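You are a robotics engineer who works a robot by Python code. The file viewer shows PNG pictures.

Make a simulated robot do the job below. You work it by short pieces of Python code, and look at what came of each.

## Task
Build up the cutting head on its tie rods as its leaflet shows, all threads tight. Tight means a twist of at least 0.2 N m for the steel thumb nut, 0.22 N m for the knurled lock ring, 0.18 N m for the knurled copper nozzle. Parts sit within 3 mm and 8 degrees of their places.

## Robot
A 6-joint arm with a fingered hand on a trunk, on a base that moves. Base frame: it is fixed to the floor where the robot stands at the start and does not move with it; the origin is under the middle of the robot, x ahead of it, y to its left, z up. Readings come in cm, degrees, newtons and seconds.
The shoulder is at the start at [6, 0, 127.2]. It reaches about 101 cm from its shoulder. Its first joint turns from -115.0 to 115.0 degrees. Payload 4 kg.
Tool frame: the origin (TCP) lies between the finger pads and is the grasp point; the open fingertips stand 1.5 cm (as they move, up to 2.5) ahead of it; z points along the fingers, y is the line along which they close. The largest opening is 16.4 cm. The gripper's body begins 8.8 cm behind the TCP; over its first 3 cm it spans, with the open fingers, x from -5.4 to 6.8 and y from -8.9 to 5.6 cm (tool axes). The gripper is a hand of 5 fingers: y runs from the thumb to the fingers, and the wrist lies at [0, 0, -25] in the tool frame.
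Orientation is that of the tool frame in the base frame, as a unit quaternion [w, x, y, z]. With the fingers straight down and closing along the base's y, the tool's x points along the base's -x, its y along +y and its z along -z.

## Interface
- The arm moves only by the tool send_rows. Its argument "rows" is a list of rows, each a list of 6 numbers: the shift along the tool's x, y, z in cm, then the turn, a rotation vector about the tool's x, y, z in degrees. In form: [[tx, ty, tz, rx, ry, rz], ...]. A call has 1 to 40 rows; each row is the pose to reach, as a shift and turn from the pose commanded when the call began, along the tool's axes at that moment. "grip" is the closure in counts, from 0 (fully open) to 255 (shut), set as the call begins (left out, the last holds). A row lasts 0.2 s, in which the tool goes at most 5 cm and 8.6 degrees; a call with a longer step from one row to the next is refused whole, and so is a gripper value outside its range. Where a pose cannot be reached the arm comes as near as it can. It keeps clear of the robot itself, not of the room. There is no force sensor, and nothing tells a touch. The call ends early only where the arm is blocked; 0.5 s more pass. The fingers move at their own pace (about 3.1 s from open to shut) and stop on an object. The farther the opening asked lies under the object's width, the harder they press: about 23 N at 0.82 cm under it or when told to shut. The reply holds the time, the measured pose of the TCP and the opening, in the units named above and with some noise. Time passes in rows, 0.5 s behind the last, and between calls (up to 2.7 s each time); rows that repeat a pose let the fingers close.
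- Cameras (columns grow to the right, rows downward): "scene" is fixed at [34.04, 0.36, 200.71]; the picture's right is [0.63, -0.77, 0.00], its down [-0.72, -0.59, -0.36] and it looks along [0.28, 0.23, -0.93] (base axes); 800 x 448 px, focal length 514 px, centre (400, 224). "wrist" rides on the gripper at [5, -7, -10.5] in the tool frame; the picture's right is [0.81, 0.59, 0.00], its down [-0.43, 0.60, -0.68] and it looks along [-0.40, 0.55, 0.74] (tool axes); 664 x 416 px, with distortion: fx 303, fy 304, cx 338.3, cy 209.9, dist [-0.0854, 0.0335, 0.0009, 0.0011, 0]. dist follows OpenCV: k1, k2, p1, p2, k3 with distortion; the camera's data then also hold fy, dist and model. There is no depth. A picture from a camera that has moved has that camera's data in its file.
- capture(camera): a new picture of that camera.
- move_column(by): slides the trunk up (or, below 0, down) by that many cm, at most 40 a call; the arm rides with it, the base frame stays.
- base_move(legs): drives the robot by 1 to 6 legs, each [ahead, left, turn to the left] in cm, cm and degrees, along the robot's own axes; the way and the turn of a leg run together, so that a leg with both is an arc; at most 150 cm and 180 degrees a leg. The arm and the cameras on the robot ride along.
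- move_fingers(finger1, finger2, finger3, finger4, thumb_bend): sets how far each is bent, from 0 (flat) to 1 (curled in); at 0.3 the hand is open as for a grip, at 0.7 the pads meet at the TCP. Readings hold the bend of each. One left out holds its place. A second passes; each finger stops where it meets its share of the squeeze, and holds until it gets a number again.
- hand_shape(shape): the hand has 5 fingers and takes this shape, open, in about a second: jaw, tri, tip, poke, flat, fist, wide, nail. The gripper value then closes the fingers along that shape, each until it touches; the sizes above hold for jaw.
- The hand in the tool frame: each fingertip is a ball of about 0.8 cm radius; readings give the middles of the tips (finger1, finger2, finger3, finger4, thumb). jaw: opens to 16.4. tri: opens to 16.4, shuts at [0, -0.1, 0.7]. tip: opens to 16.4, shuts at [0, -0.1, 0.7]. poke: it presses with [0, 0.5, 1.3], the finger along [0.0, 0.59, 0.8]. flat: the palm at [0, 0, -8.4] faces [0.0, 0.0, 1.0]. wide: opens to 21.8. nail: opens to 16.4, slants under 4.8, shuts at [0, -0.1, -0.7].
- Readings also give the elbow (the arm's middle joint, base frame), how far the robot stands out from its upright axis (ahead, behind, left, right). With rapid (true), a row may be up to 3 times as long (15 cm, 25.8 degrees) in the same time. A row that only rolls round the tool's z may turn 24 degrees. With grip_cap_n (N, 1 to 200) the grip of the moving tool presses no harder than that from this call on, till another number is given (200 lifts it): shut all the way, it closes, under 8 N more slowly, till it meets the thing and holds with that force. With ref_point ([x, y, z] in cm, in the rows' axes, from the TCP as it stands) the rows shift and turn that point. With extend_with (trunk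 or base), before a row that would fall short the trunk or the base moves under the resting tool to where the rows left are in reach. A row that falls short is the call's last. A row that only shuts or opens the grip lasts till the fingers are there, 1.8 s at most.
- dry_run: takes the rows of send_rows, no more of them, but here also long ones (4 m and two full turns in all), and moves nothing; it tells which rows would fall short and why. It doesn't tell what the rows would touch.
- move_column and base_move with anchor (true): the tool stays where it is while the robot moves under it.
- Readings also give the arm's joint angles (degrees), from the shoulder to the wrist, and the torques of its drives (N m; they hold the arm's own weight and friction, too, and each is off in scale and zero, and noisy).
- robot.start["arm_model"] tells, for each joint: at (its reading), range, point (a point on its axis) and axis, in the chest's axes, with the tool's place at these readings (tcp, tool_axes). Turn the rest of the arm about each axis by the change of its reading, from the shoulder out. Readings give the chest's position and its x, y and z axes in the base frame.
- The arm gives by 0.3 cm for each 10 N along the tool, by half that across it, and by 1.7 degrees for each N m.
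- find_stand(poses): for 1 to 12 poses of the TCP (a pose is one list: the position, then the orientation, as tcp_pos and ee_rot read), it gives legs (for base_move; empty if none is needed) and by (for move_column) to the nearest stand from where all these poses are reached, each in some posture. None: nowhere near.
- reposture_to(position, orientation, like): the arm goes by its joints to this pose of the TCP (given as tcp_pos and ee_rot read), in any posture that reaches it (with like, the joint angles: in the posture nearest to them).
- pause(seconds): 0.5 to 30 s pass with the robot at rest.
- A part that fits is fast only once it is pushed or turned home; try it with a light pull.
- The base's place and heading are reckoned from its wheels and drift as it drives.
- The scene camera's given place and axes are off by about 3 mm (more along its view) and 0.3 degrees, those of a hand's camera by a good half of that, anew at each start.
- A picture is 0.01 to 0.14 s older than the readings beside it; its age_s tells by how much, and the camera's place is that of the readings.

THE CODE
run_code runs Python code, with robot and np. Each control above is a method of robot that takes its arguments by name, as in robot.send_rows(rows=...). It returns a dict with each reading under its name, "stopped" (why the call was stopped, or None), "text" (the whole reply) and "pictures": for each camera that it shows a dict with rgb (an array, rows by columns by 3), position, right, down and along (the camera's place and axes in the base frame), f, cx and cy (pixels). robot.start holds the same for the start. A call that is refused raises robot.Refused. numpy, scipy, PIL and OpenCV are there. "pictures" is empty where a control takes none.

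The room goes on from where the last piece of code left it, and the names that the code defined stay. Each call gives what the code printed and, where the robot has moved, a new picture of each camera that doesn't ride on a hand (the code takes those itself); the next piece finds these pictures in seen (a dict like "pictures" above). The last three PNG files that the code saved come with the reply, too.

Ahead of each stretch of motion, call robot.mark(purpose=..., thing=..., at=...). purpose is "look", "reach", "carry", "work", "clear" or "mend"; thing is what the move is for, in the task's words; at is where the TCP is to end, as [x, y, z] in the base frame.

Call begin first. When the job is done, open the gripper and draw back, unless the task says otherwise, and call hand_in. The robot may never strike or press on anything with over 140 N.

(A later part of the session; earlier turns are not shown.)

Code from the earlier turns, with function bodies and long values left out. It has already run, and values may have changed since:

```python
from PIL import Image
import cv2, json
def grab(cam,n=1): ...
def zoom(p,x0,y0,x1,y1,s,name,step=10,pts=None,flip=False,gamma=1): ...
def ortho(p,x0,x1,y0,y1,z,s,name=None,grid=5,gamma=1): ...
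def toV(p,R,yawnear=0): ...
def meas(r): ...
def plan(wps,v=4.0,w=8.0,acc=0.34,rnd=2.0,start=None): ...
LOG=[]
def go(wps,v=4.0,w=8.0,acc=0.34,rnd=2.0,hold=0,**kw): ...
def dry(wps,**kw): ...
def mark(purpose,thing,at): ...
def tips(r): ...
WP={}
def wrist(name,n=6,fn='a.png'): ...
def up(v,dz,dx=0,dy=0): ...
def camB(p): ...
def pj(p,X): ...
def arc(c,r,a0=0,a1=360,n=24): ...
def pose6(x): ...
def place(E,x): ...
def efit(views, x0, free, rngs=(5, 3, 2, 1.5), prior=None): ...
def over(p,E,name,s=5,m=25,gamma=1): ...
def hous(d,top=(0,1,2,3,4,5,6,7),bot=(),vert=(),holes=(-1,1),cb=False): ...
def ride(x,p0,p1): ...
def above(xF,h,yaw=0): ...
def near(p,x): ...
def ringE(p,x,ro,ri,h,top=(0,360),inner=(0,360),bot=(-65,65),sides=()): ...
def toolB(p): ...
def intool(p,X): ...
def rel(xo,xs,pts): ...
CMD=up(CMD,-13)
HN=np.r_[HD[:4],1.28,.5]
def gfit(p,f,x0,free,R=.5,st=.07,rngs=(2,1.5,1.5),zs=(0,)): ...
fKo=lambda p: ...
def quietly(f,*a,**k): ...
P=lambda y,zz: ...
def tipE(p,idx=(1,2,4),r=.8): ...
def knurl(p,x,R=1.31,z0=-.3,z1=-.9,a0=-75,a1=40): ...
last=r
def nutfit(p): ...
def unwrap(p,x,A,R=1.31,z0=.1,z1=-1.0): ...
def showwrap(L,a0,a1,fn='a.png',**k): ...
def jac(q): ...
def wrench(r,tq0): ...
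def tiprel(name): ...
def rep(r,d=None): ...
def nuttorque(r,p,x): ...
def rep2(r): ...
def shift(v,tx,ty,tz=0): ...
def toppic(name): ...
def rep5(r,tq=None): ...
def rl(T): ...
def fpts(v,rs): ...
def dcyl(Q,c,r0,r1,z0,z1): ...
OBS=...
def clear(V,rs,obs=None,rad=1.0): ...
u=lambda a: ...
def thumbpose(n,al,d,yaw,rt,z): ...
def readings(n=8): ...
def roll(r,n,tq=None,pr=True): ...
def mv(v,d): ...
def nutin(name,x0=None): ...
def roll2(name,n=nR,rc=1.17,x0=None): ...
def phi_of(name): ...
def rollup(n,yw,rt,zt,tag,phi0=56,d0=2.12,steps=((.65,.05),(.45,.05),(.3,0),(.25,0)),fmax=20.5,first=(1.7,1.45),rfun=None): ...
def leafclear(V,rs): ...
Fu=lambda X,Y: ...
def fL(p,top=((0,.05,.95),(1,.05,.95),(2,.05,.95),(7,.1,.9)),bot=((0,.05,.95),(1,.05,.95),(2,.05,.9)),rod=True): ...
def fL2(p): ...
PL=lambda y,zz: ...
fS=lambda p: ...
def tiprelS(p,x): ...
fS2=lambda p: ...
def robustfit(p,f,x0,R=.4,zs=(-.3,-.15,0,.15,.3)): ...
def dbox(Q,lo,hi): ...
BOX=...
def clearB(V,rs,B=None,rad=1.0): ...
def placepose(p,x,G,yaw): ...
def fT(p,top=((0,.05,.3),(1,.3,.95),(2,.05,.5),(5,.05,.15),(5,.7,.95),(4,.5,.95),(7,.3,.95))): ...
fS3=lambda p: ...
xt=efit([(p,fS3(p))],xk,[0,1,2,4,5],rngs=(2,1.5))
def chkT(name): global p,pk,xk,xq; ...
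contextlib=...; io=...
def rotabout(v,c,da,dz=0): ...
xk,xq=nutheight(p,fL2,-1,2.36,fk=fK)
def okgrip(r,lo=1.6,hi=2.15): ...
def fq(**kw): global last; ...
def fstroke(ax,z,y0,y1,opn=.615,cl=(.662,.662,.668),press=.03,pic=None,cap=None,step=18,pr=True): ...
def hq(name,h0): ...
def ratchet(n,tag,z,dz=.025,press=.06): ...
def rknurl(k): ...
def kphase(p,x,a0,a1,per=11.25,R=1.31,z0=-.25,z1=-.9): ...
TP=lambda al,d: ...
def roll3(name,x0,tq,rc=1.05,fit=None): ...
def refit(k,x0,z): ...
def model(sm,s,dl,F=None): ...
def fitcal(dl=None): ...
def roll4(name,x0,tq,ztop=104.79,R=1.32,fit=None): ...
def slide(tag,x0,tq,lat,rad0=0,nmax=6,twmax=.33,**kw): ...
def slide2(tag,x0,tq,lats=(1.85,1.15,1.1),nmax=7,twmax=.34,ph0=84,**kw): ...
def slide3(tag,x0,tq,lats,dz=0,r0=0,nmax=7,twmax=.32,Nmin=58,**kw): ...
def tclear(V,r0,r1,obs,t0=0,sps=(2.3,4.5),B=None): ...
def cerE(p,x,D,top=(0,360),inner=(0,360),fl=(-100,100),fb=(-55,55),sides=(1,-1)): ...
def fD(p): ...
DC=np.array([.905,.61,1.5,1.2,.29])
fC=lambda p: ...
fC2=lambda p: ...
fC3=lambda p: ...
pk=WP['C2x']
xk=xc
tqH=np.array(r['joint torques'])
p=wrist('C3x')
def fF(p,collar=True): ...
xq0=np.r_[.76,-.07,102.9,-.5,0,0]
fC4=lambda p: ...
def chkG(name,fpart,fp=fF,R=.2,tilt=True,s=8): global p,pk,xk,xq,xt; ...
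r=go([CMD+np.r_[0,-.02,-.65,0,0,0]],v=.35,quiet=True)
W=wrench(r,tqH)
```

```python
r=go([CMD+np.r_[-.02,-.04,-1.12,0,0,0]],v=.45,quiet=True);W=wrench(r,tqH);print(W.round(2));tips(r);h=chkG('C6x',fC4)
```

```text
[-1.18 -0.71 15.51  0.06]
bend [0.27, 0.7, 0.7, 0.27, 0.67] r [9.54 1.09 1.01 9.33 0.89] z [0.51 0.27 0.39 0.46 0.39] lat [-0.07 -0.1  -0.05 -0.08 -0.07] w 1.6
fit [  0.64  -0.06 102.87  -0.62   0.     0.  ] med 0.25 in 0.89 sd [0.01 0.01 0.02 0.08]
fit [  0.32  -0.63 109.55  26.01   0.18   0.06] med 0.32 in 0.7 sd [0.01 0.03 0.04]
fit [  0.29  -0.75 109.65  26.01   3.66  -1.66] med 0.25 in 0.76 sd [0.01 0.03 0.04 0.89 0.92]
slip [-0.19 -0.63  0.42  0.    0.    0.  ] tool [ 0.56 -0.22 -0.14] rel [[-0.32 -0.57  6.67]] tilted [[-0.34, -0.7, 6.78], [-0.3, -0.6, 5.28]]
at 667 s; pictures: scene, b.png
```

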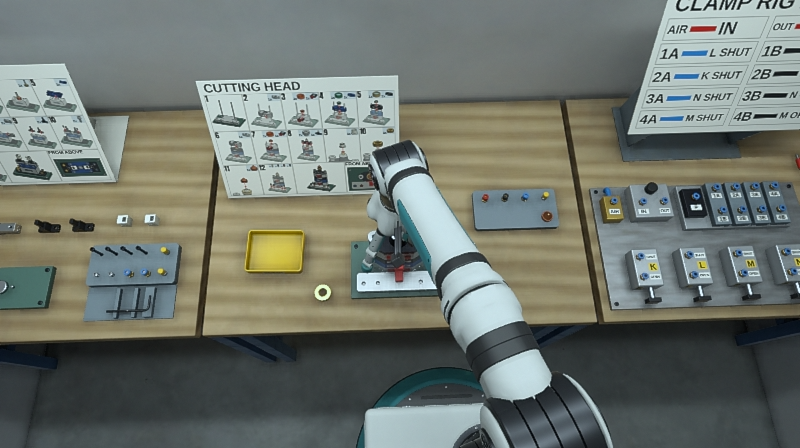

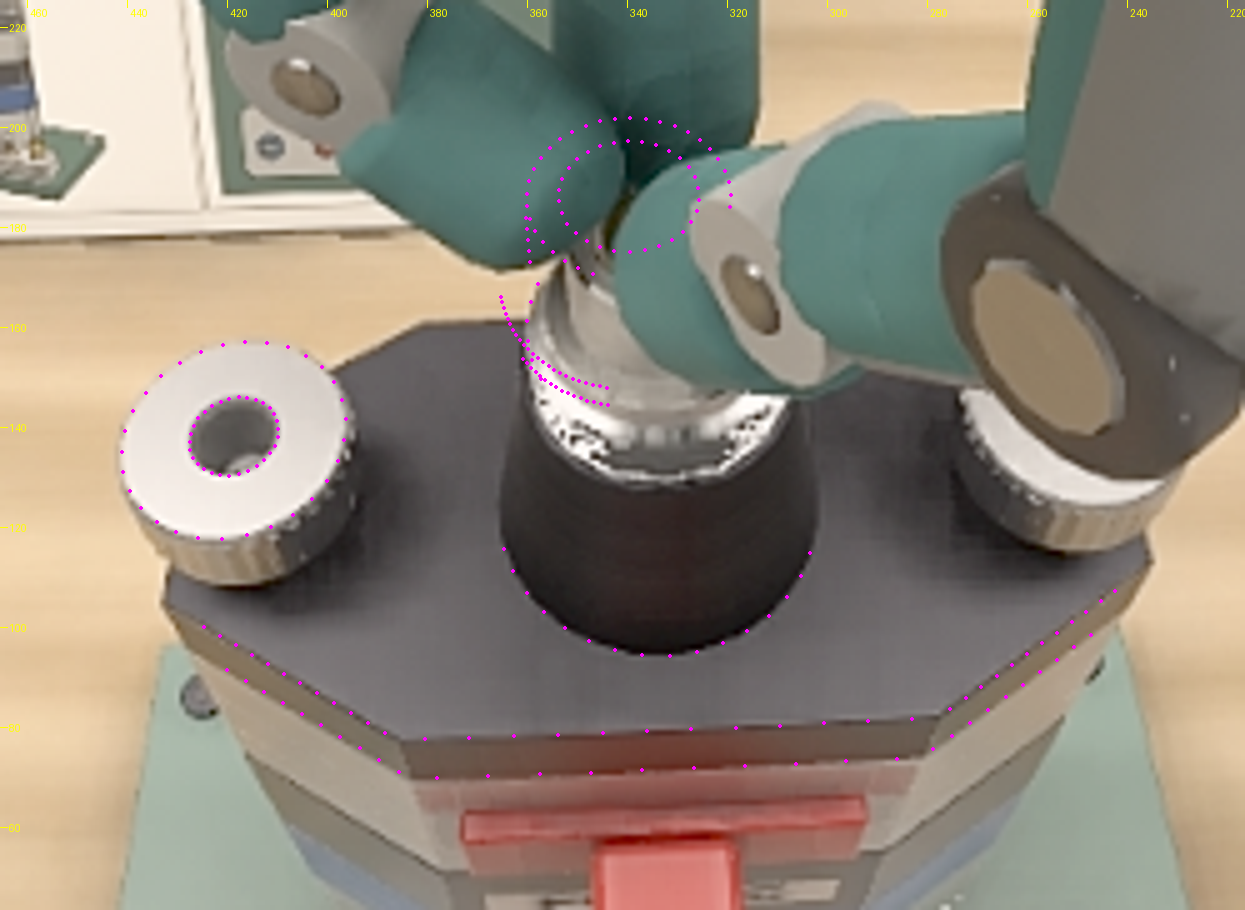

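```python
mark('clear','ceramic',up(CMD,3))
r=go([up(CMD,3.0)],v=1.2,grip=170);print(wrench(r,tqH).round(2));tips(r)
p=wrist('C7x')
xq=gfit(p,fF(p,False),xq0,[0,1,2,3],zs=(-.15,0,.15));fC5=lambda x:cerE(p,x,DC,inner=None,fl=(-90,30),fb=(-55,20),sides=(-1,))
xk=gfit(p,fC5,above(xq,5.34),[0,1,2],R=.2,zs=(-.15,0,.15));print(rel(xk,xq,[[0,0,0]]));over(p,np.r_[fF(p,False)(xq),fC5(xk)],'b.png',gamma=.6,s=8)
```

```text
t 668.2 meas [  0.82  -0.15 111.61  33.09   0.17   0.15] d [-0.   -0.16  0.25  0.09  0.17  0.15] w 5.48 q [-18.6, 2.9, 0.0, 110.6, 0.1, 66.2, -14.9] tq [1.1, -12.84, 0.74, -6.95, 0.08, -0.03, 0.0] chest z 114.13 
[0.21 0.05 0.49 0.05]
bend [0.0, 0.57, 0.57, 0.0, 0.56] r [11.74  3.37  3.46 11.91  3.55] z [-0.96  0.59  0.67 -1.12  0.58] lat [ 0.   -0.09 -0.02 -0.09 -0.01] w 5.48
fit [  0.6   -0.07 102.88  -0.67   0.     0.  ] med 0.19 in 0.96 sd [0.01 0.01 0.03 0.08]
fit [  0.57  -0.05 107.81  -0.67   0.     0.  ] med 0.2 in 0.83 sd [0.   0.03 0.06]
[[-0.02  0.03  4.92]]
at 668 s; pictures: scene, a.png, b.png
```

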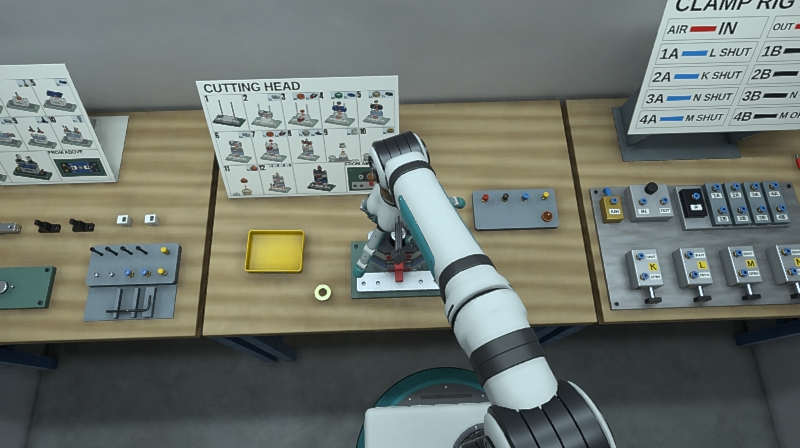

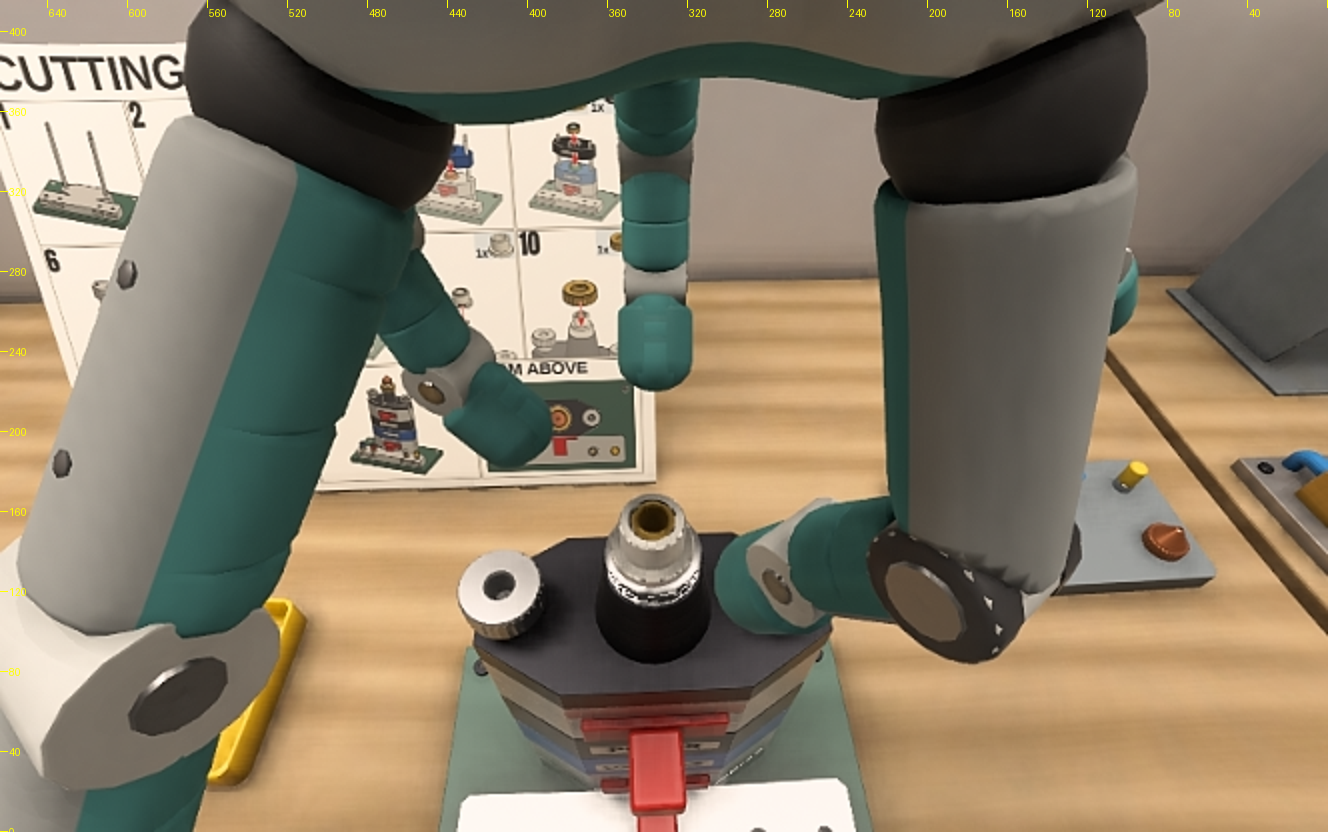

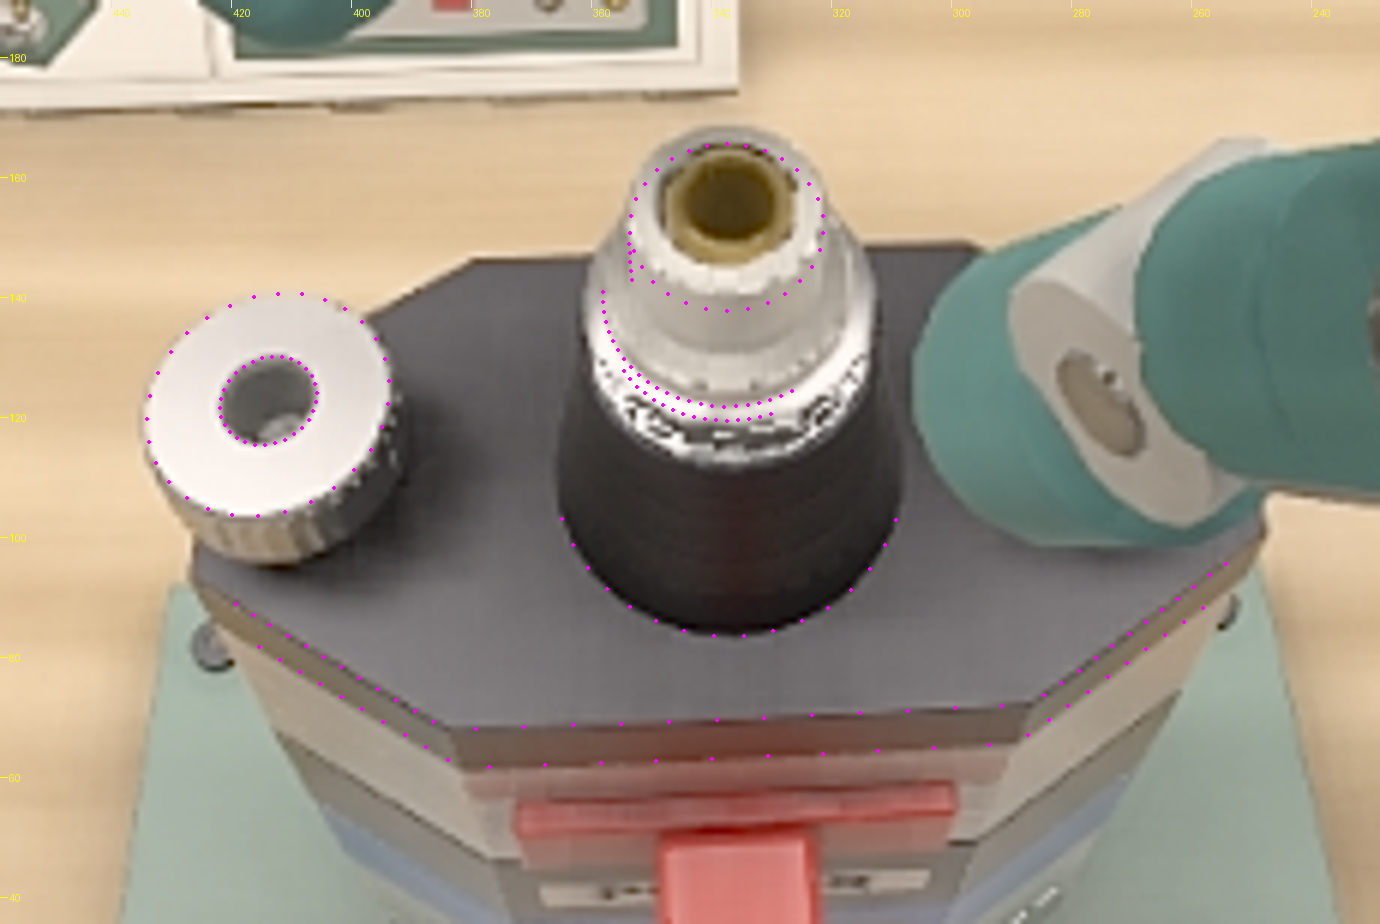

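```python
import inspect
ps=grab('scene',6)
ortho(ps,-45,50,-18,30,86,14,'a.png',grid=5)
p=wrist('N0',fn='b.png')
print(list(WP.keys()))
print(OBS,BOX)
print(last['text'])
```

```text
['W1', 'B0', 'B1', 'B2', 'B3', 'R0', 'R1', 'R2', 'R3', 'R4', 'R5', 'R6', 'G0', 'G1', 'G2', 'G3', 'G4', 'G5', 'G6', 'G7', 'G8', 'G9', 'G10', 'D0', 'D1', 'D2', 'D3', 'D4', 'D5', 'D6', 'D7', 'D8', 'D9', 'D10', 'D11', 'D12', 'D13', 'L0', 'L1', 'L2', 'L3', 'tmp', 'L4', 'L5', 'M0', 'M1', 'M2', 'M3', 'M4', 'M5', 'M6', 'K0', 'K1', 'K2', 'K4', 'K5', 'N0', 'N1', 'N2', 'N3', 'N4', 'N5', 'A0', 'A1', 'A2', 'A3', 'A4', 'A5', 'O0', 'O1', 'O2', 'O3', 'O4', 'O5', 'O6', 'O7', 'O8', 'E0', 'E1', 'E2', 'E3', 'E4', 'E5', 'E6', 'E7', 'E8', 'E9', 'E10', 'E11', 'E12', 'P0', 'P1', 'P2', 'P3', 'P4', 'P5', 'Q0', 'Q1', 'Q2', 'Q3', 'Q4', 'Q5', 'Q6', 'Q7', 'Q8', 'Q9', 'Q10', 'Q11', 'Qs', 'Q12', 'Q13', 'Q14', 'Q15', 'Q16', 'Q17', 'Q18', 'Q19', 'Q20', 'Q21', 'Q22', 'Q23', 'Q24', 'Q25', 'Q26', 'Q27', 'T0', 'T1', 'T2', 'T3', 'T4', 'T4b', 'T5', 'T6', 'T7', 'T8', 'T9', 'T10', 'T11', 'T12', 'T13', 'T14', 'T15', 'U0', 'U1', 'U2', 'U9', 'V0', 'V1', 'V2', 'V3', 'V4', 'V5', 'V6', 'V9', 'W0', 'W2', 'W3', 'W4', 'W5', 'W6', 'W7', 'X0', 'X1', 'X2', 'X3', 'X4', 'X5', 'X6', 'X7', 'X8', 'X9', 'Y0', 'Y1', 'Y2', 'Y3', 'Y4', 'Y5', 'Ya0', 'Ya1', 'Ya2', 'Ya3', 'Yb0', 'Yb1', 'Yb2', 'Yb3', 'Yb4', 'Yb5', 'Yb6', 'Yb7', 'Yb8', 'Yb9', 'Yb10', 'Yb11', 'Yb12', 'Yc0', 'Yc1', 'Yc2', 'Yd0', 'Yd1', 'Yd9', 'Z0', 'Z1', 'Z2', 'Z3', 'Z4', 'Z5', 'Z6', 'Z9', 'ZA0', 'ZA9', 'ZB', 'ZBl0', 'ZBl1', 'ZBl2', 'ZB1', 'ZBe', 'ZC', 'ZCl0', 'ZCl1', 'ZCl2', 'ZC1', 'ZC2', 'ZCe', 'C0x', 'C1x', 'C2x', 'C3x', 'C4x', 'C5x', 'C6x', 'C7x']
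{'cone': (array([ 0.76, -0.06]), 1.95, 1.5, 102.8, 105.83), 'collar': (array([ 0.76, -0.06]), 1.37, 1.37, 105.83, 106.64), 'tube': (array([ 0.76, -0.06]), 0.58, 0.58, 106.64, 108.25), 'nutR': (array([5.57, 0.  ]), 1.32, 1.32, 103.5, 104.65), 'stack': (array([ 0.76, -0.06]), 7.3, 7.3, 86, 102.8)} {'stackA': ((-2.3, -2.9, 86), (3.8, 2.8, 102.8)), 'stackB': ((-4, -2.1, 86), (5.5, 2.0, 102.8)), 'stackC': ((-5.2, -1.2, 86), (6.7, 1.1, 102.8)), 'handle': ((-0.2, -5.8, 89), (1.7, -2.8, 100.6)), 'manifold': ((-9.1, -6.9, 85), (10.6, -3.4, 88.3)), 'tray': ((-34.5, -1.2, 85), (-21, 9.3, 87)), 'table': ((-200, -14.6, 80), (200, 45, 85)), 'lplate': ((-75, -10.2, 85), (-50.2, 8, 90))}
clock: 668.2
tcp_pos: [60.53, 21.62, 111.61]
ee_rot: [0.0, 0.135, 0.991, 0.002]
grip_width: 5.48
shape: tri
bend: [0.0, 0.57, 0.57, 0.0, 0.56]
fingertips: [[11.17, -3.63, -0.96], [1.91, 2.78, 0.59], [-2.05, 2.79, 0.67], [-11.3, -3.77, -1.12], [0.01, -3.55, 0.58]]
joint angles: [-18.6, 2.9, 0.0, 110.6, 0.1, 66.2, -14.9]
joint torques: [1.1, -12.84, 0.74, -6.95, 0.08, -0.03, 0.0]
elbow: [41.23, -11.86, 149.21]
joints allow a turn about the tool's z of: [180.0, -150.0]
trunk travel left (down, up): [-67.0, 32.0]
robot x, y, heading: [33.58, -20.9, 41.3]
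stands out: [55.7, 33.4, 30.8, 30.8]
chest position: [33.76, -20.81, 114.13]
chest axes: [[0.7527, 0.6583, -0.0008], [-0.6583, 0.7527, -0.0012], [-0.0002, 0.0014, 1.0]]
at 668 s; pictures: a.png, b.png
```

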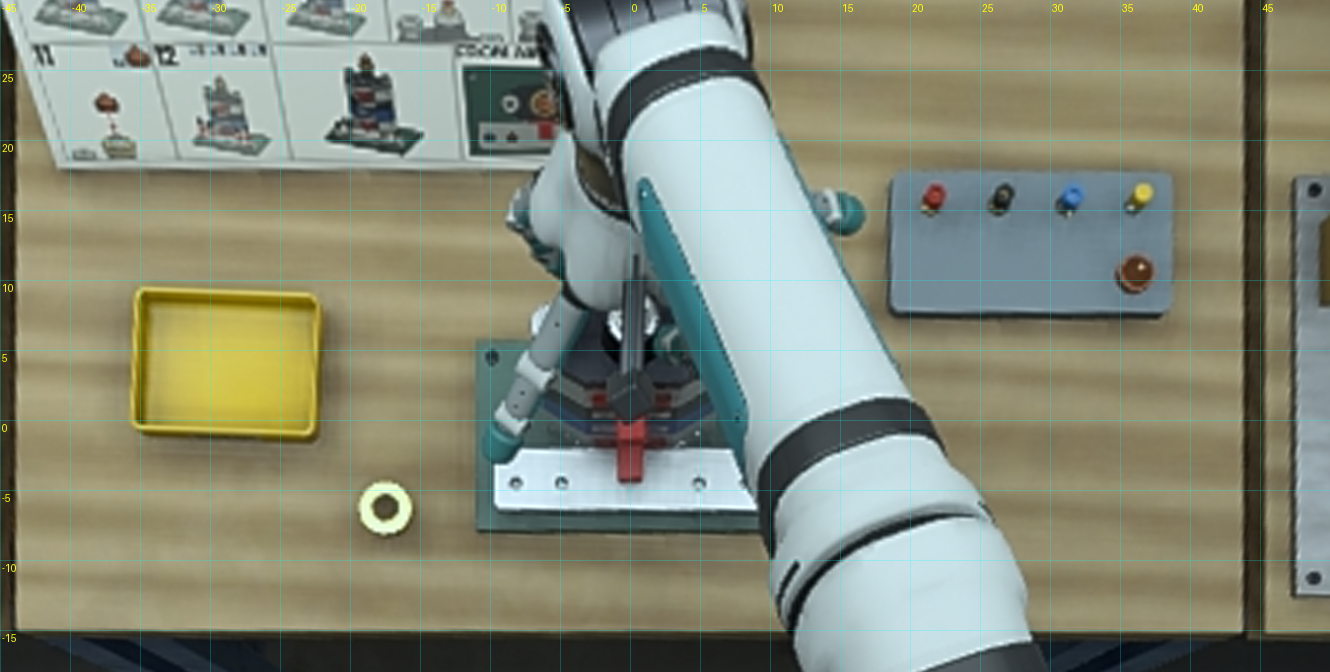

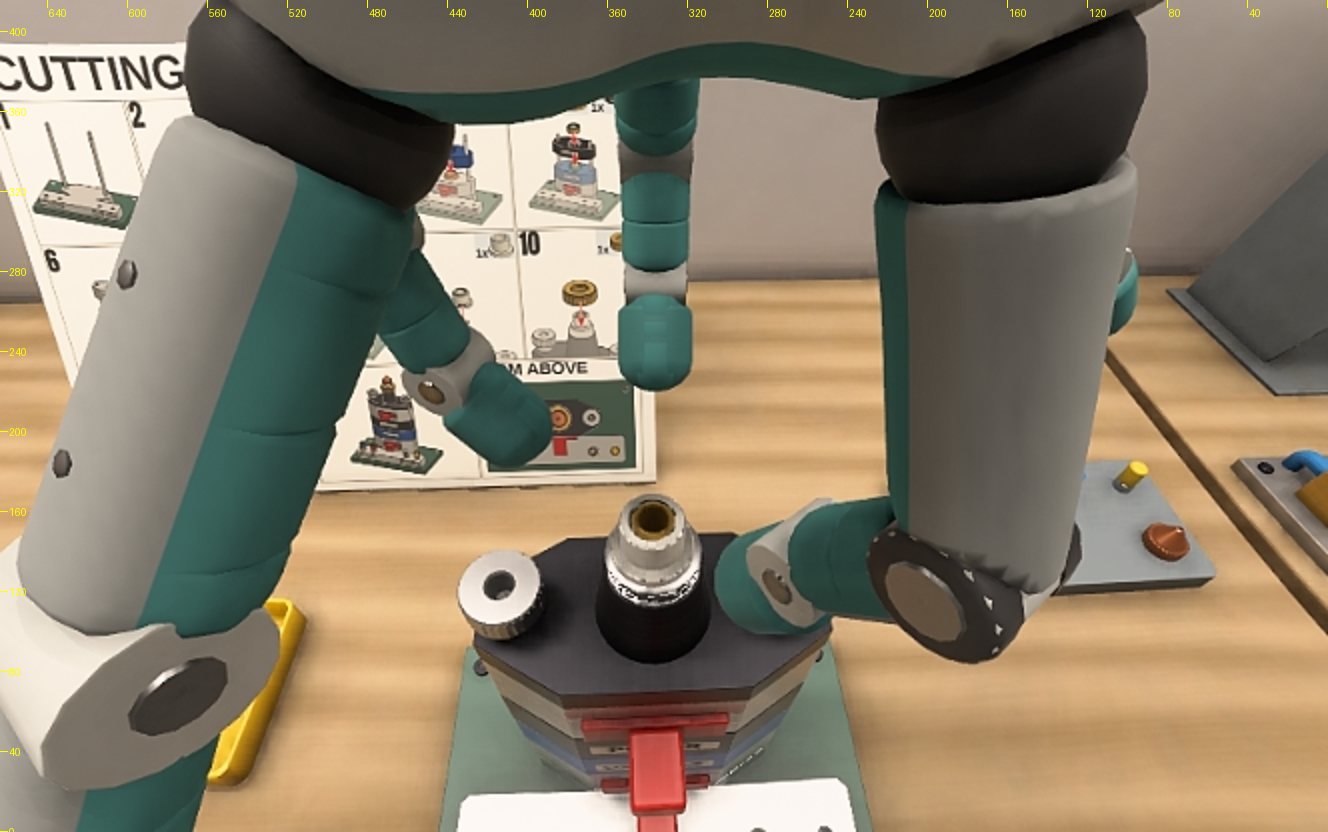

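```python
ims=[]
for n in ['W1','W2','W5','Y0','Y2','P0','P1','W0','W3']:
    p=WP[n];uu=pj(p,[[-16.5,-6.5,85.5]])[0];print(n,uu.round(0),p.get('cmd',np.zeros(6)).round(1),np.linalg.norm(camB(p)[0]-[-16.5,-6.5,85.5]).round(1))
    x0,y0=int(uu[0])-40,int(uu[1])-40
    a=np.pad(p['rgb'],((200,200),(200,200),(0,0)))
    if -200<x0<784 and -200<y0<536:
        c=a[y0+200:y0+280,x0+200:x0+280][::-1,::-1];ims.append(cv2.resize(np.ascontiguousarray(c),(400,400),interpolation=cv2.INTER_CUBIC))
while len(ims)%3: ims.append(np.zeros((400,400,3),np.uint8))
Image.fromarray(np.concatenate([np.concatenate(ims[i:i+3],1) for i in range(0,len(ims),3)])).save('a.png')
p=WP['N0'];zoom(p,330,160,470,310,8,'b.png',flip=True)
```

```text
W1 [ 82. 315.] [-33.7  13.8  86.9 -47.    0.    0. ] 34.5
W2 [479.  31.] [ -4.    0.  107.4  54.    0.    0. ] 35.8
W5 [487.  38.] [ -4.    0.1 105.2  54.    0.    0. ] 33.9
Y0 [478.  29.] [ -4.    0.1 108.   54.    0.    0. ] 36.3
Y2 [491.  34.] [ -4.    0.1 105.1  52.8   0.    0. ] 33.7
P0 [242. 216.] [-29.3  -9.1  94.4  -2.    0.   -0. ] 28.5
P1 [230. 270.] [-29.   -9.1  88.6  -2.3   0.   -0. ] 24.6
W0 [124. 271.] [-34.2  13.1  92.3 -48.    0.    0. ] 36.8
W3 [484.  33.] [ -4.    0.  106.2  54.    0.    0. ] 34.8
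at 668 s; pictures: a.png, b.png
```

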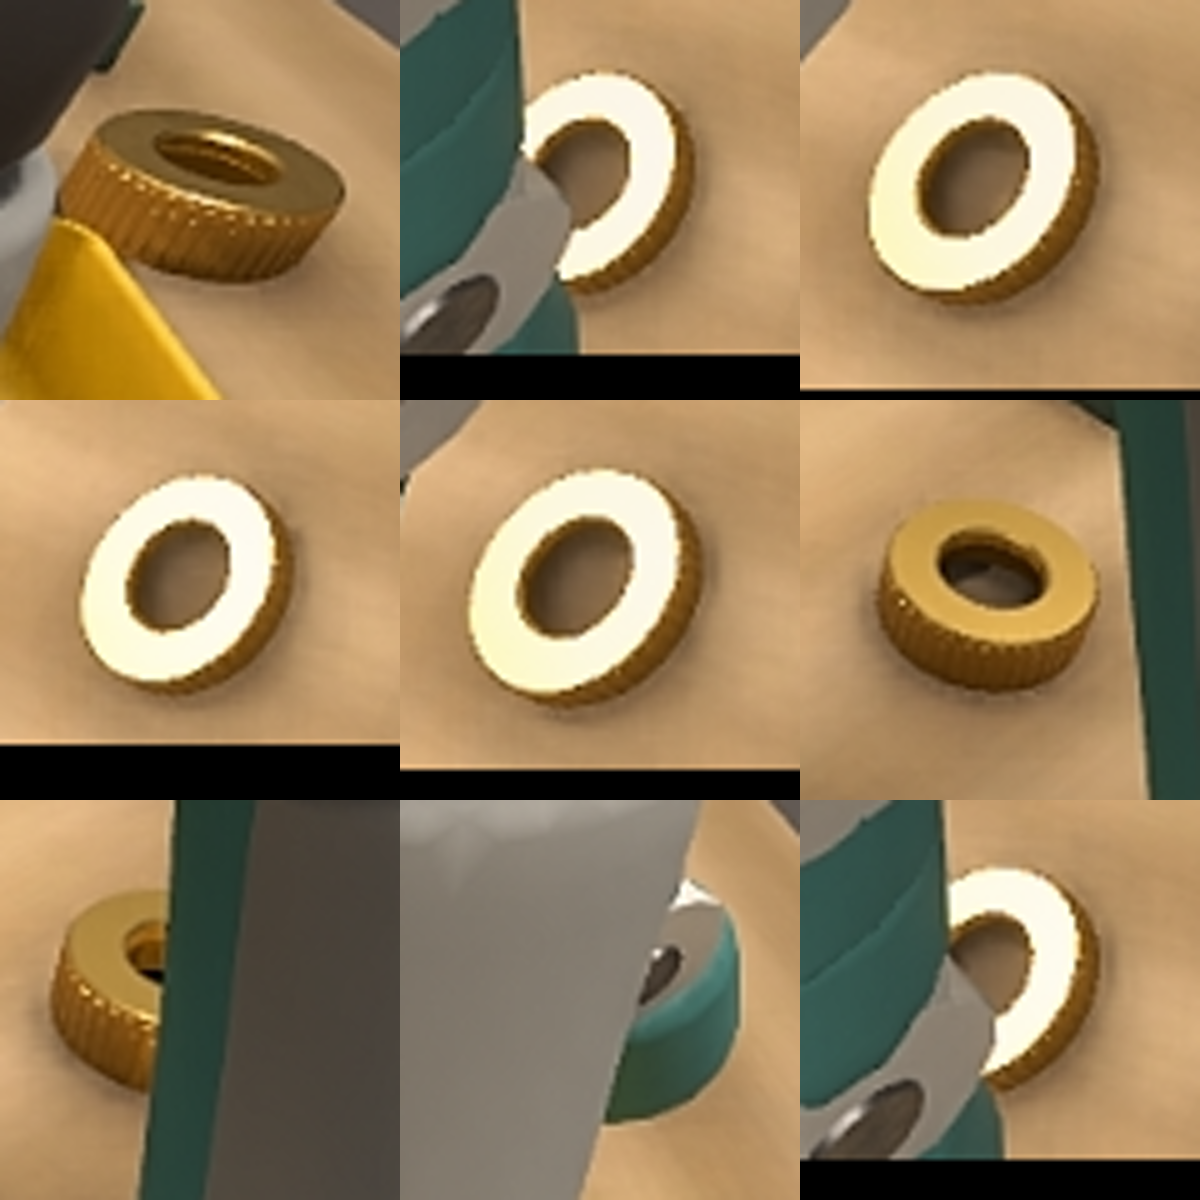

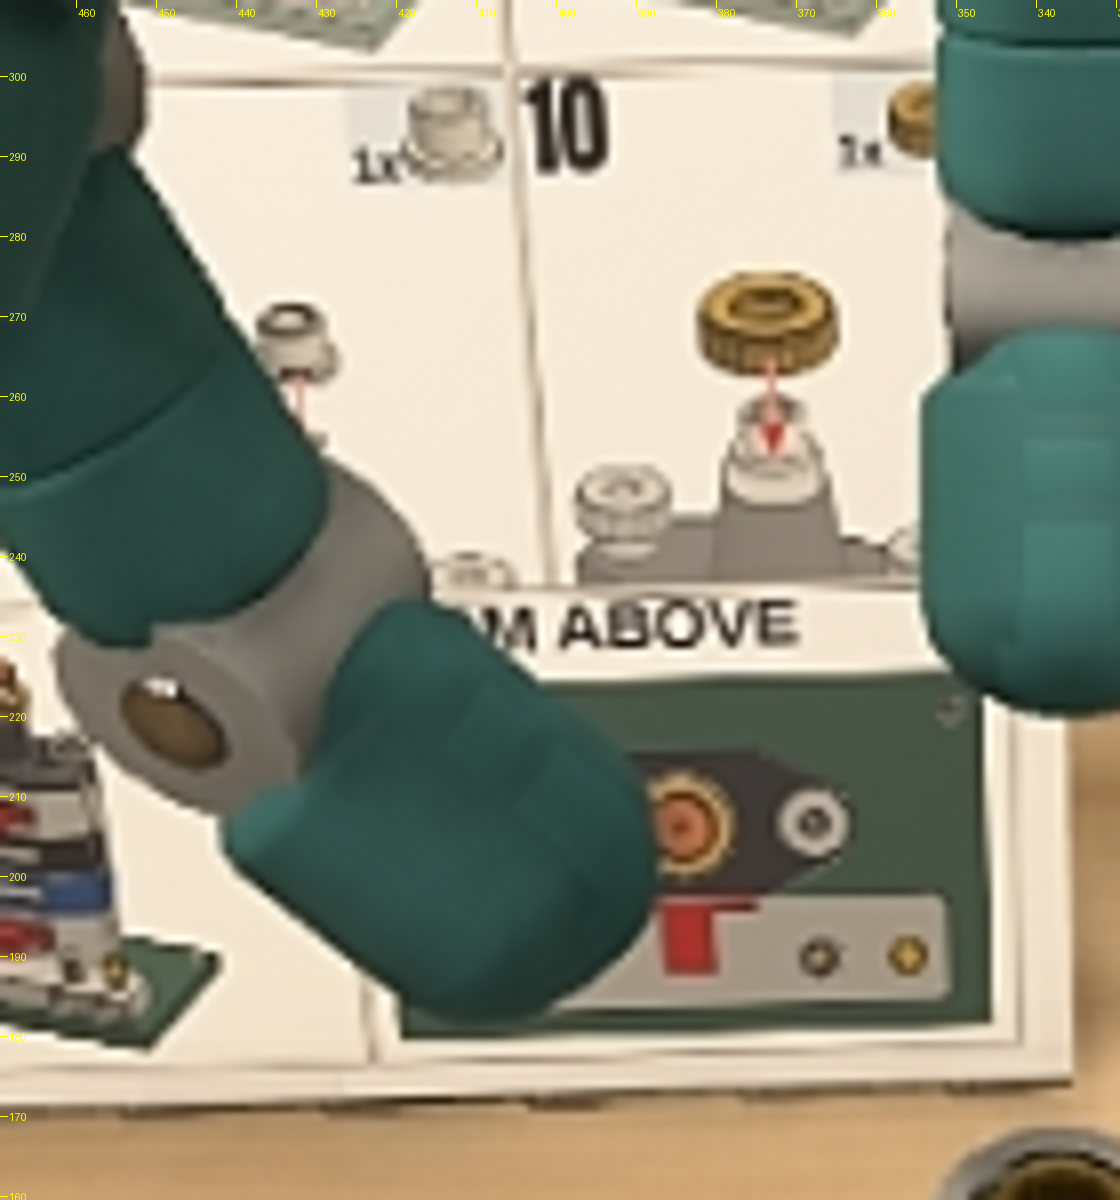

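```python
# x=[X,Y,ztop,yaw,lx,ly,ro,ri,h]
def lr(p,top=(0,360),inner=(0,360),bot=(-60,60),sides=None):
    return lambda x: ringE(p,x[:6],x[6],x[7],x[8],top=top,inner=inner,bot=bot,sides=sides)
for n,kw in [('P0',{}),('W1',dict(top=(100,260),bot=(-20,60))),('Y0',{}),('W5',{})]:
    p=WP[n];x0=np.array([-16.5,-6.5,86.1,0,0,0,1.9,1.0,1.25])
    x=gfit(p,lr(p,**kw),x0,[0,1,6,7,8],R=.8,st=.1)
    over(p,lr(p,**kw)(x),{'P0':'a.png','W1':'b.png'}.get(n,'c.png'),s=8)
```

```text
fit [-16.57  -6.34  86.1    0.     0.     0.     1.81   0.97   1.27] med 0.16 in 0.95 sd [0.01 0.01 0.01 0.01 0.02]
fit [-16.39  -6.54  86.1    0.     0.     0.     1.89   0.89   1.23] med 0.2 in 0.96 sd [0.01 0.01 0.01 0.01 0.01]
fit [-16.75  -6.33  86.1    0.     0.     0.     1.81   0.99   1.33] med 0.09 in 1.0 sd [0.01 0.   0.01 0.01 0.03]
fit [-16.77  -6.42  86.1    0.     0.     0.     1.81   0.99   1.34] med 0.09 in 1.0 sd [0.01 0.   0.01 0.01 0.03]
at 668 s; pictures: a.png, b.png, c.png
```

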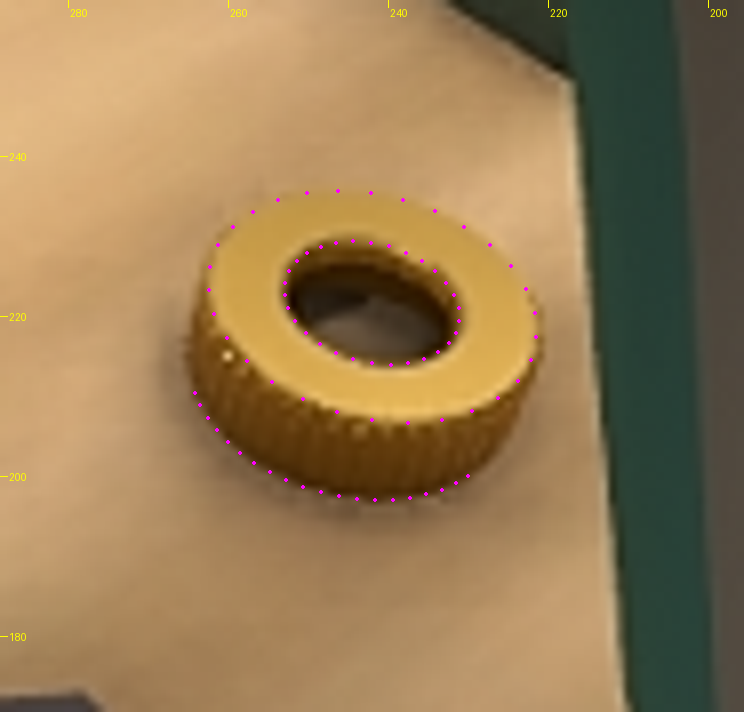

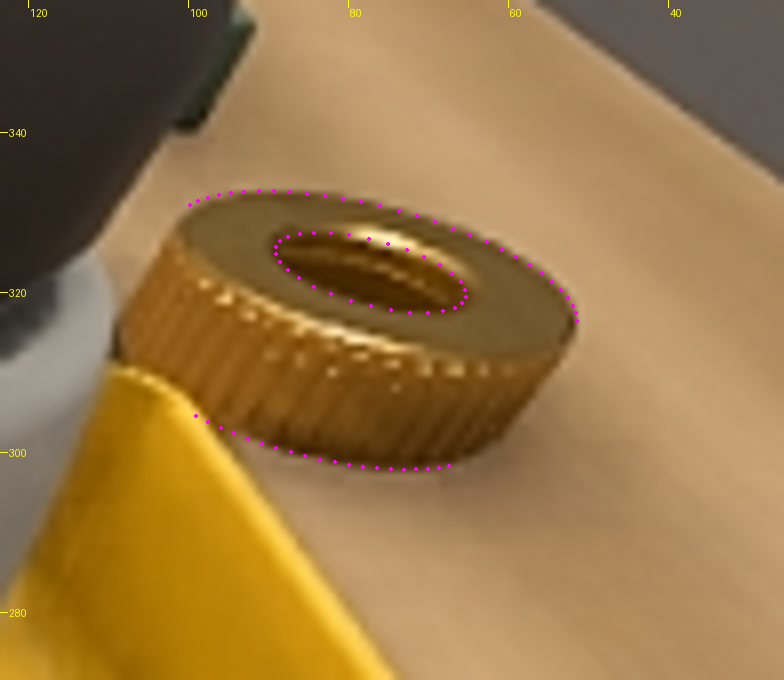

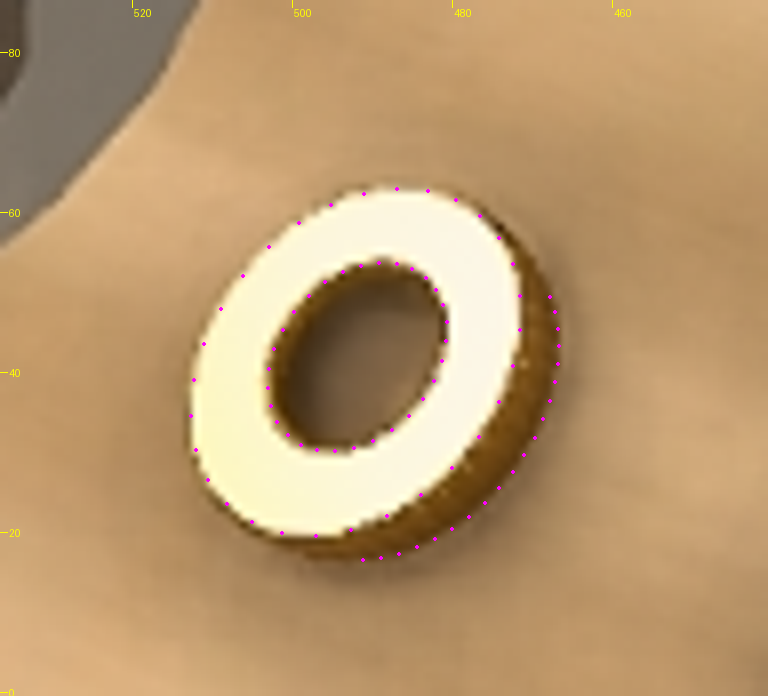

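```python
for c,r in LOG:
    if c[2]<87.2: print(c.round(2),toV(*meas(r),c[3])[2].round(2),r['grip_width'],rl(r['fingertips'])[0],rl(r['fingertips'])[2])
OB={'cone':OBS['cone'],'cer':(np.array([.76,-.06]),1.37,1.0,105.83,108.25),'nutR':OBS['nutR'],'nutL':(np.array([-4.04,.05]),1.32,1.32,102.8,104.75)}
BOX['fix']=((-10.4,-7.7,84),(11.7,5.6,86.2))
W=[[-12,-5,111,8,0,0],[-16.55,-6.4,102,-5,0,0],[-16.55,-6.4,89.3,-5,0,0]]
V=plan(W,rnd=4);print(len(V));rs=[11.8,3.45,3.45,11.8,3.45]
print(clear(V,rs,OB),clearB(V,rs))
print(clearB([[-16.55,-6.4,86.5,-5,0,0]],[9.4,2.4,2.4,9.4,2.4]),clearB([[-16.55,-6.4,86.5,-5,0,0]],rs))
dry(W,rnd=4)
```

```text
[-19.21  10.93  86.38  15.1    5.55   1.35] 86.51 12.16 [11.65  5.65  5.76 11.58 11.58] [-1.02  0.66  0.6  -0.99 -1.09]
[  10.47   16.6    86.87 -104.7    -0.     -0.  ] 86.87 9.63 [11.65 11.55  6.33  6.34  4.38] [-1.02 -0.97  0.75  0.67  0.46]
[  10.41   16.8    86.72 -104.7    -0.     -0.  ] 86.7 9.63 [11.65 11.55  6.33  6.34  4.38] [-1.02 -0.97  0.75  0.67  0.46]
[35.78 22.58 86.97  1.    7.5   0.13] 87.06 9.76 [11.65  8.57  8.53 11.61  2.33] [-0.98  0.63  0.63 -1.02  0.79]
[-15.15   4.9   86.97  35.1   -0.25  -0.1 ] 86.9 5.71 [11.98  3.69  3.67 11.77  3.63] [-1.18  0.71  0.55 -1.08  0.67]
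[-15.15   4.9   86.97  35.1   -0.25  -0.1 ] 86.93 2.8 [10.5   2.25  2.34 10.44  2.12] [-0.12  0.64  0.72 -0.1   0.68]
[22.56 33.34 86.9   2.3   7.49  0.3 ] 87.04 9.76 [11.65  8.7   8.68 12.    2.2 ] [-0.91  0.65  0.68 -1.21  0.62]
[-6.58 12.62 87.03 -0.1  -0.25 -0.2 ] 87.01 5.93 [11.91  3.7   3.66 11.83  3.67] [-1.12  0.54  0.59 -1.07  0.59]
[-6.58 12.7  86.9  -0.1  -0.25 -0.2 ] 86.74 5.93 [11.91  3.7   3.66 11.83  3.67] [-1.12  0.54  0.59 -1.07  0.59]
[-6.58 12.7  86.9  -0.1  -0.25 -0.2 ] 86.74 3.09 [10.57  2.24  2.4  10.51  2.16] [-0.11  0.57  0.65 -0.08  0.58]
[ 7.16 35.11 86.72 82.    3.19  0.85] 86.88 2.46 [2.01 4.06 4.47 4.61 4.11] [0.6  0.77 0.59 0.71 0.73]
[ 36.61   2.66  86.78 -78.51   0.    -0.  ] 86.58 10.56 [ 1.62  4.06  6.33  6.32 12.28] [ 0.71  0.77  0.68  0.65 -1.6 ]
[ 36.05   2.74  86.92 -76.     0.    -0.  ] 86.84 10.45 [ 1.62  4.06  6.07  6.08 12.18] [ 0.71  0.77  0.59  0.71 -1.49]
[ 36.05   2.74  86.92 -76.     0.    -0.  ] 86.78 10.52 [ 1.71  4.03  4.31  4.34 12.18] [ 0.72  0.59  0.76  0.91 -1.49]
[20.46  1.47 86.98 42.    0.    0.  ] 87.0 5.56 [11.9   3.52  3.42 11.91  3.45] [-1.1   0.67  0.59 -1.07  0.57]
[20.46  1.47 86.98 42.    0.    0.  ] 87.0 2.08 [ 9.9   1.78  1.63 10.2   1.93] [0.35 0.61 0.68 0.29 0.61]
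[-33.68  13.78  86.93 -47.     0.     0.  ] 87.24 3.87 [11.89  2.66  2.77 11.87  2.64] [-1.19  0.83  0.66 -1.04  0.61]
[-33.68  13.78  86.93 -47.     0.     0.  ] 87.24 2.22 [9.73 1.76 1.91 9.6  1.82] [0.26 0.61 0.64 0.45 0.59]
[-44.36  -9.13  87.05  -1.    47.99  -0.84] 87.15 9.98 [ 2.8   8.97  9.03  2.81 11.93] [ 0.72  0.62  0.67  0.56 -1.32]
[-44.36  -8.93  86.95  -1.    47.99  -0.84] 87.12 9.98 [ 2.8   8.97  9.03  2.81 11.93] [ 0.72  0.62  0.67  0.56 -1.32]
[29.93  1.77 86.5   8.    0.    0.  ] 86.65 2.97 [11.52  2.37  2.32 11.82  2.27] [-0.8   0.69  0.66 -1.11  0.61]
[30.03  1.77 86.33  7.    0.    0.  ] 86.59 1.59 [11.03  1.46  1.5  10.77  1.62] [-0.38  0.61  0.59 -0.26  0.59]
11
{'cone': [12.14, 4.55, 3.97, 6.25, 4.08], 'cer': [11.53, 3.14, 2.12, 4.73, 2.33], 'nutR': [16.16, 8.84, 6.77, 6.65, 6.19], 'nutL': [10.73, 4.74, 4.61, 7.53, 5.95]} {'stackA': [11.9, 6.8, 6.7, 6.7, 6.7], 'stackB': [11.7, 6.7, 6.7, 7.2, 6.8], 'stackC': [11.9, 6.7, 5.9, 8.1, 7.0], 'handle': [13.6, 10.1, 10.1, 6.3, 8.9], 'manifold': [16.2, 8.2, 3.8, 3.6, 7.3], 'tray': [7.5, 2.7, 6.4, 16.4, 8.7], 'table': [4.3, 2.5, 2.5, 4.3, 2.5], 'lplate': [21.2, 29.3, 34.9, 38.6, 32.2], 'fix': [16.6, 7.3, 3.5, 4.3, 6.2]}
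{'stackA': [18.7, 14.6, 9.1, 8.0, 14.6], 'stackB': [17.2, 13.0, 7.4, 7.9, 13.4], 'stackC': [16.4, 12.0, 6.2, 8.2, 12.8], 'handle': [20.3, 16.9, 11.3, 7.7, 16.1], 'manifold': [14.4, 7.7, 3.2, 2.2, 6.9], 'tray': [6.3, 1.8, 5.9, 14.5, 7.7], 'table': [-0.3, -0.3, -0.3, -0.3, -0.3], 'lplate': [23.3, 29.4, 34.2, 38.0, 32.2], 'fix': [14.3, 6.4, 2.8, 1.4, 5.5]} {'stackA': [18.7, 15.0, 8.8, 7.8, 15.1], 'stackB': [17.2, 13.4, 7.1, 7.9, 14.0], 'stackC': [16.4, 12.3, 5.9, 8.2, 13.5], 'handle': [20.3, 17.4, 11.0, 6.7, 16.4], 'manifold': [14.4, 8.2, 3.0, 2.9, 7.3], 'tray': [6.9, 1.3, 6.2, 14.6, 8.6], 'table': [1.5, -0.3, -0.3, 1.5, -0.3], 'lplate': [21.2, 29.1, 34.9, 38.0, 32.2], 'fix': [14.7, 6.9, 2.3, 2.6, 5.8]}
11 rows
every row is in reach
fingertips at the last pose, as now bent (base frame): [[34.8, 37.4, 90.5], [45.4, 33.8, 88.9], [47.8, 30.6, 88.8], [48.0, 19.2, 90.5], [41.5, 28.5, 88.8]]
at 668 s; pictures: scene
```

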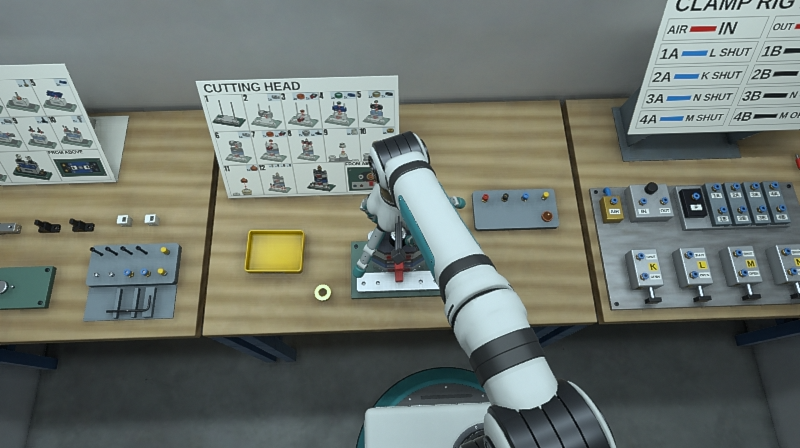

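```python
mark('reach','knurled lock ring',[-16.55,-6.4,86.6])
W=[[-12,-5,111,8,0,0],[-16.55,-6.4,102,-5,0,0],[-16.55,-6.4,88.6,-5,0,0]]
r=go(W,rnd=4);p=wrist('LR0')
x0=np.array([-16.55,-6.4,86.2,0,0,0,1.82,.98,1.28])
x=gfit(p,lr(p),x0,[0,1,2,7,8],R=.5,zs=(-.2,0,.2));over(p,lr(p)(x),'b.png',s=8);print(intool(p,x[:3]).round(2),toolB(p)[0].round(2));tips(r)
```

```text
t 671.0 meas [-16.62  -6.74  88.75  -4.89   0.06   0.15] d [-0.07 -0.34  0.15  0.11  0.06  0.15] w 5.46 q [-41.6, 27.6, 0.0, 115.0, 0.0, 37.1, 46.1] tq [1.36, -19.44, 0.84, -4.97, 0.06, -0.17, -0.06] chest z 114.12 
fit [-16.68  -6.42  86.06   0.     0.     0.     1.82   1.01   1.34] med 0.11 in 0.98 sd [0.01 0.01 0.03 0.   0.02]
[0.13 0.5  2.73] [-16.59  -6.93  88.8 ]
bend [0.0, 0.57, 0.57, 0.0, 0.56] r [11.74  3.49  3.46 11.91  3.55] z [-0.96  0.59  0.67 -1.12  0.58] lat [ 0.   -0.01 -0.02 -0.09 -0.01] w 5.46
at 671 s; pictures: scene, a.png, b.png
```

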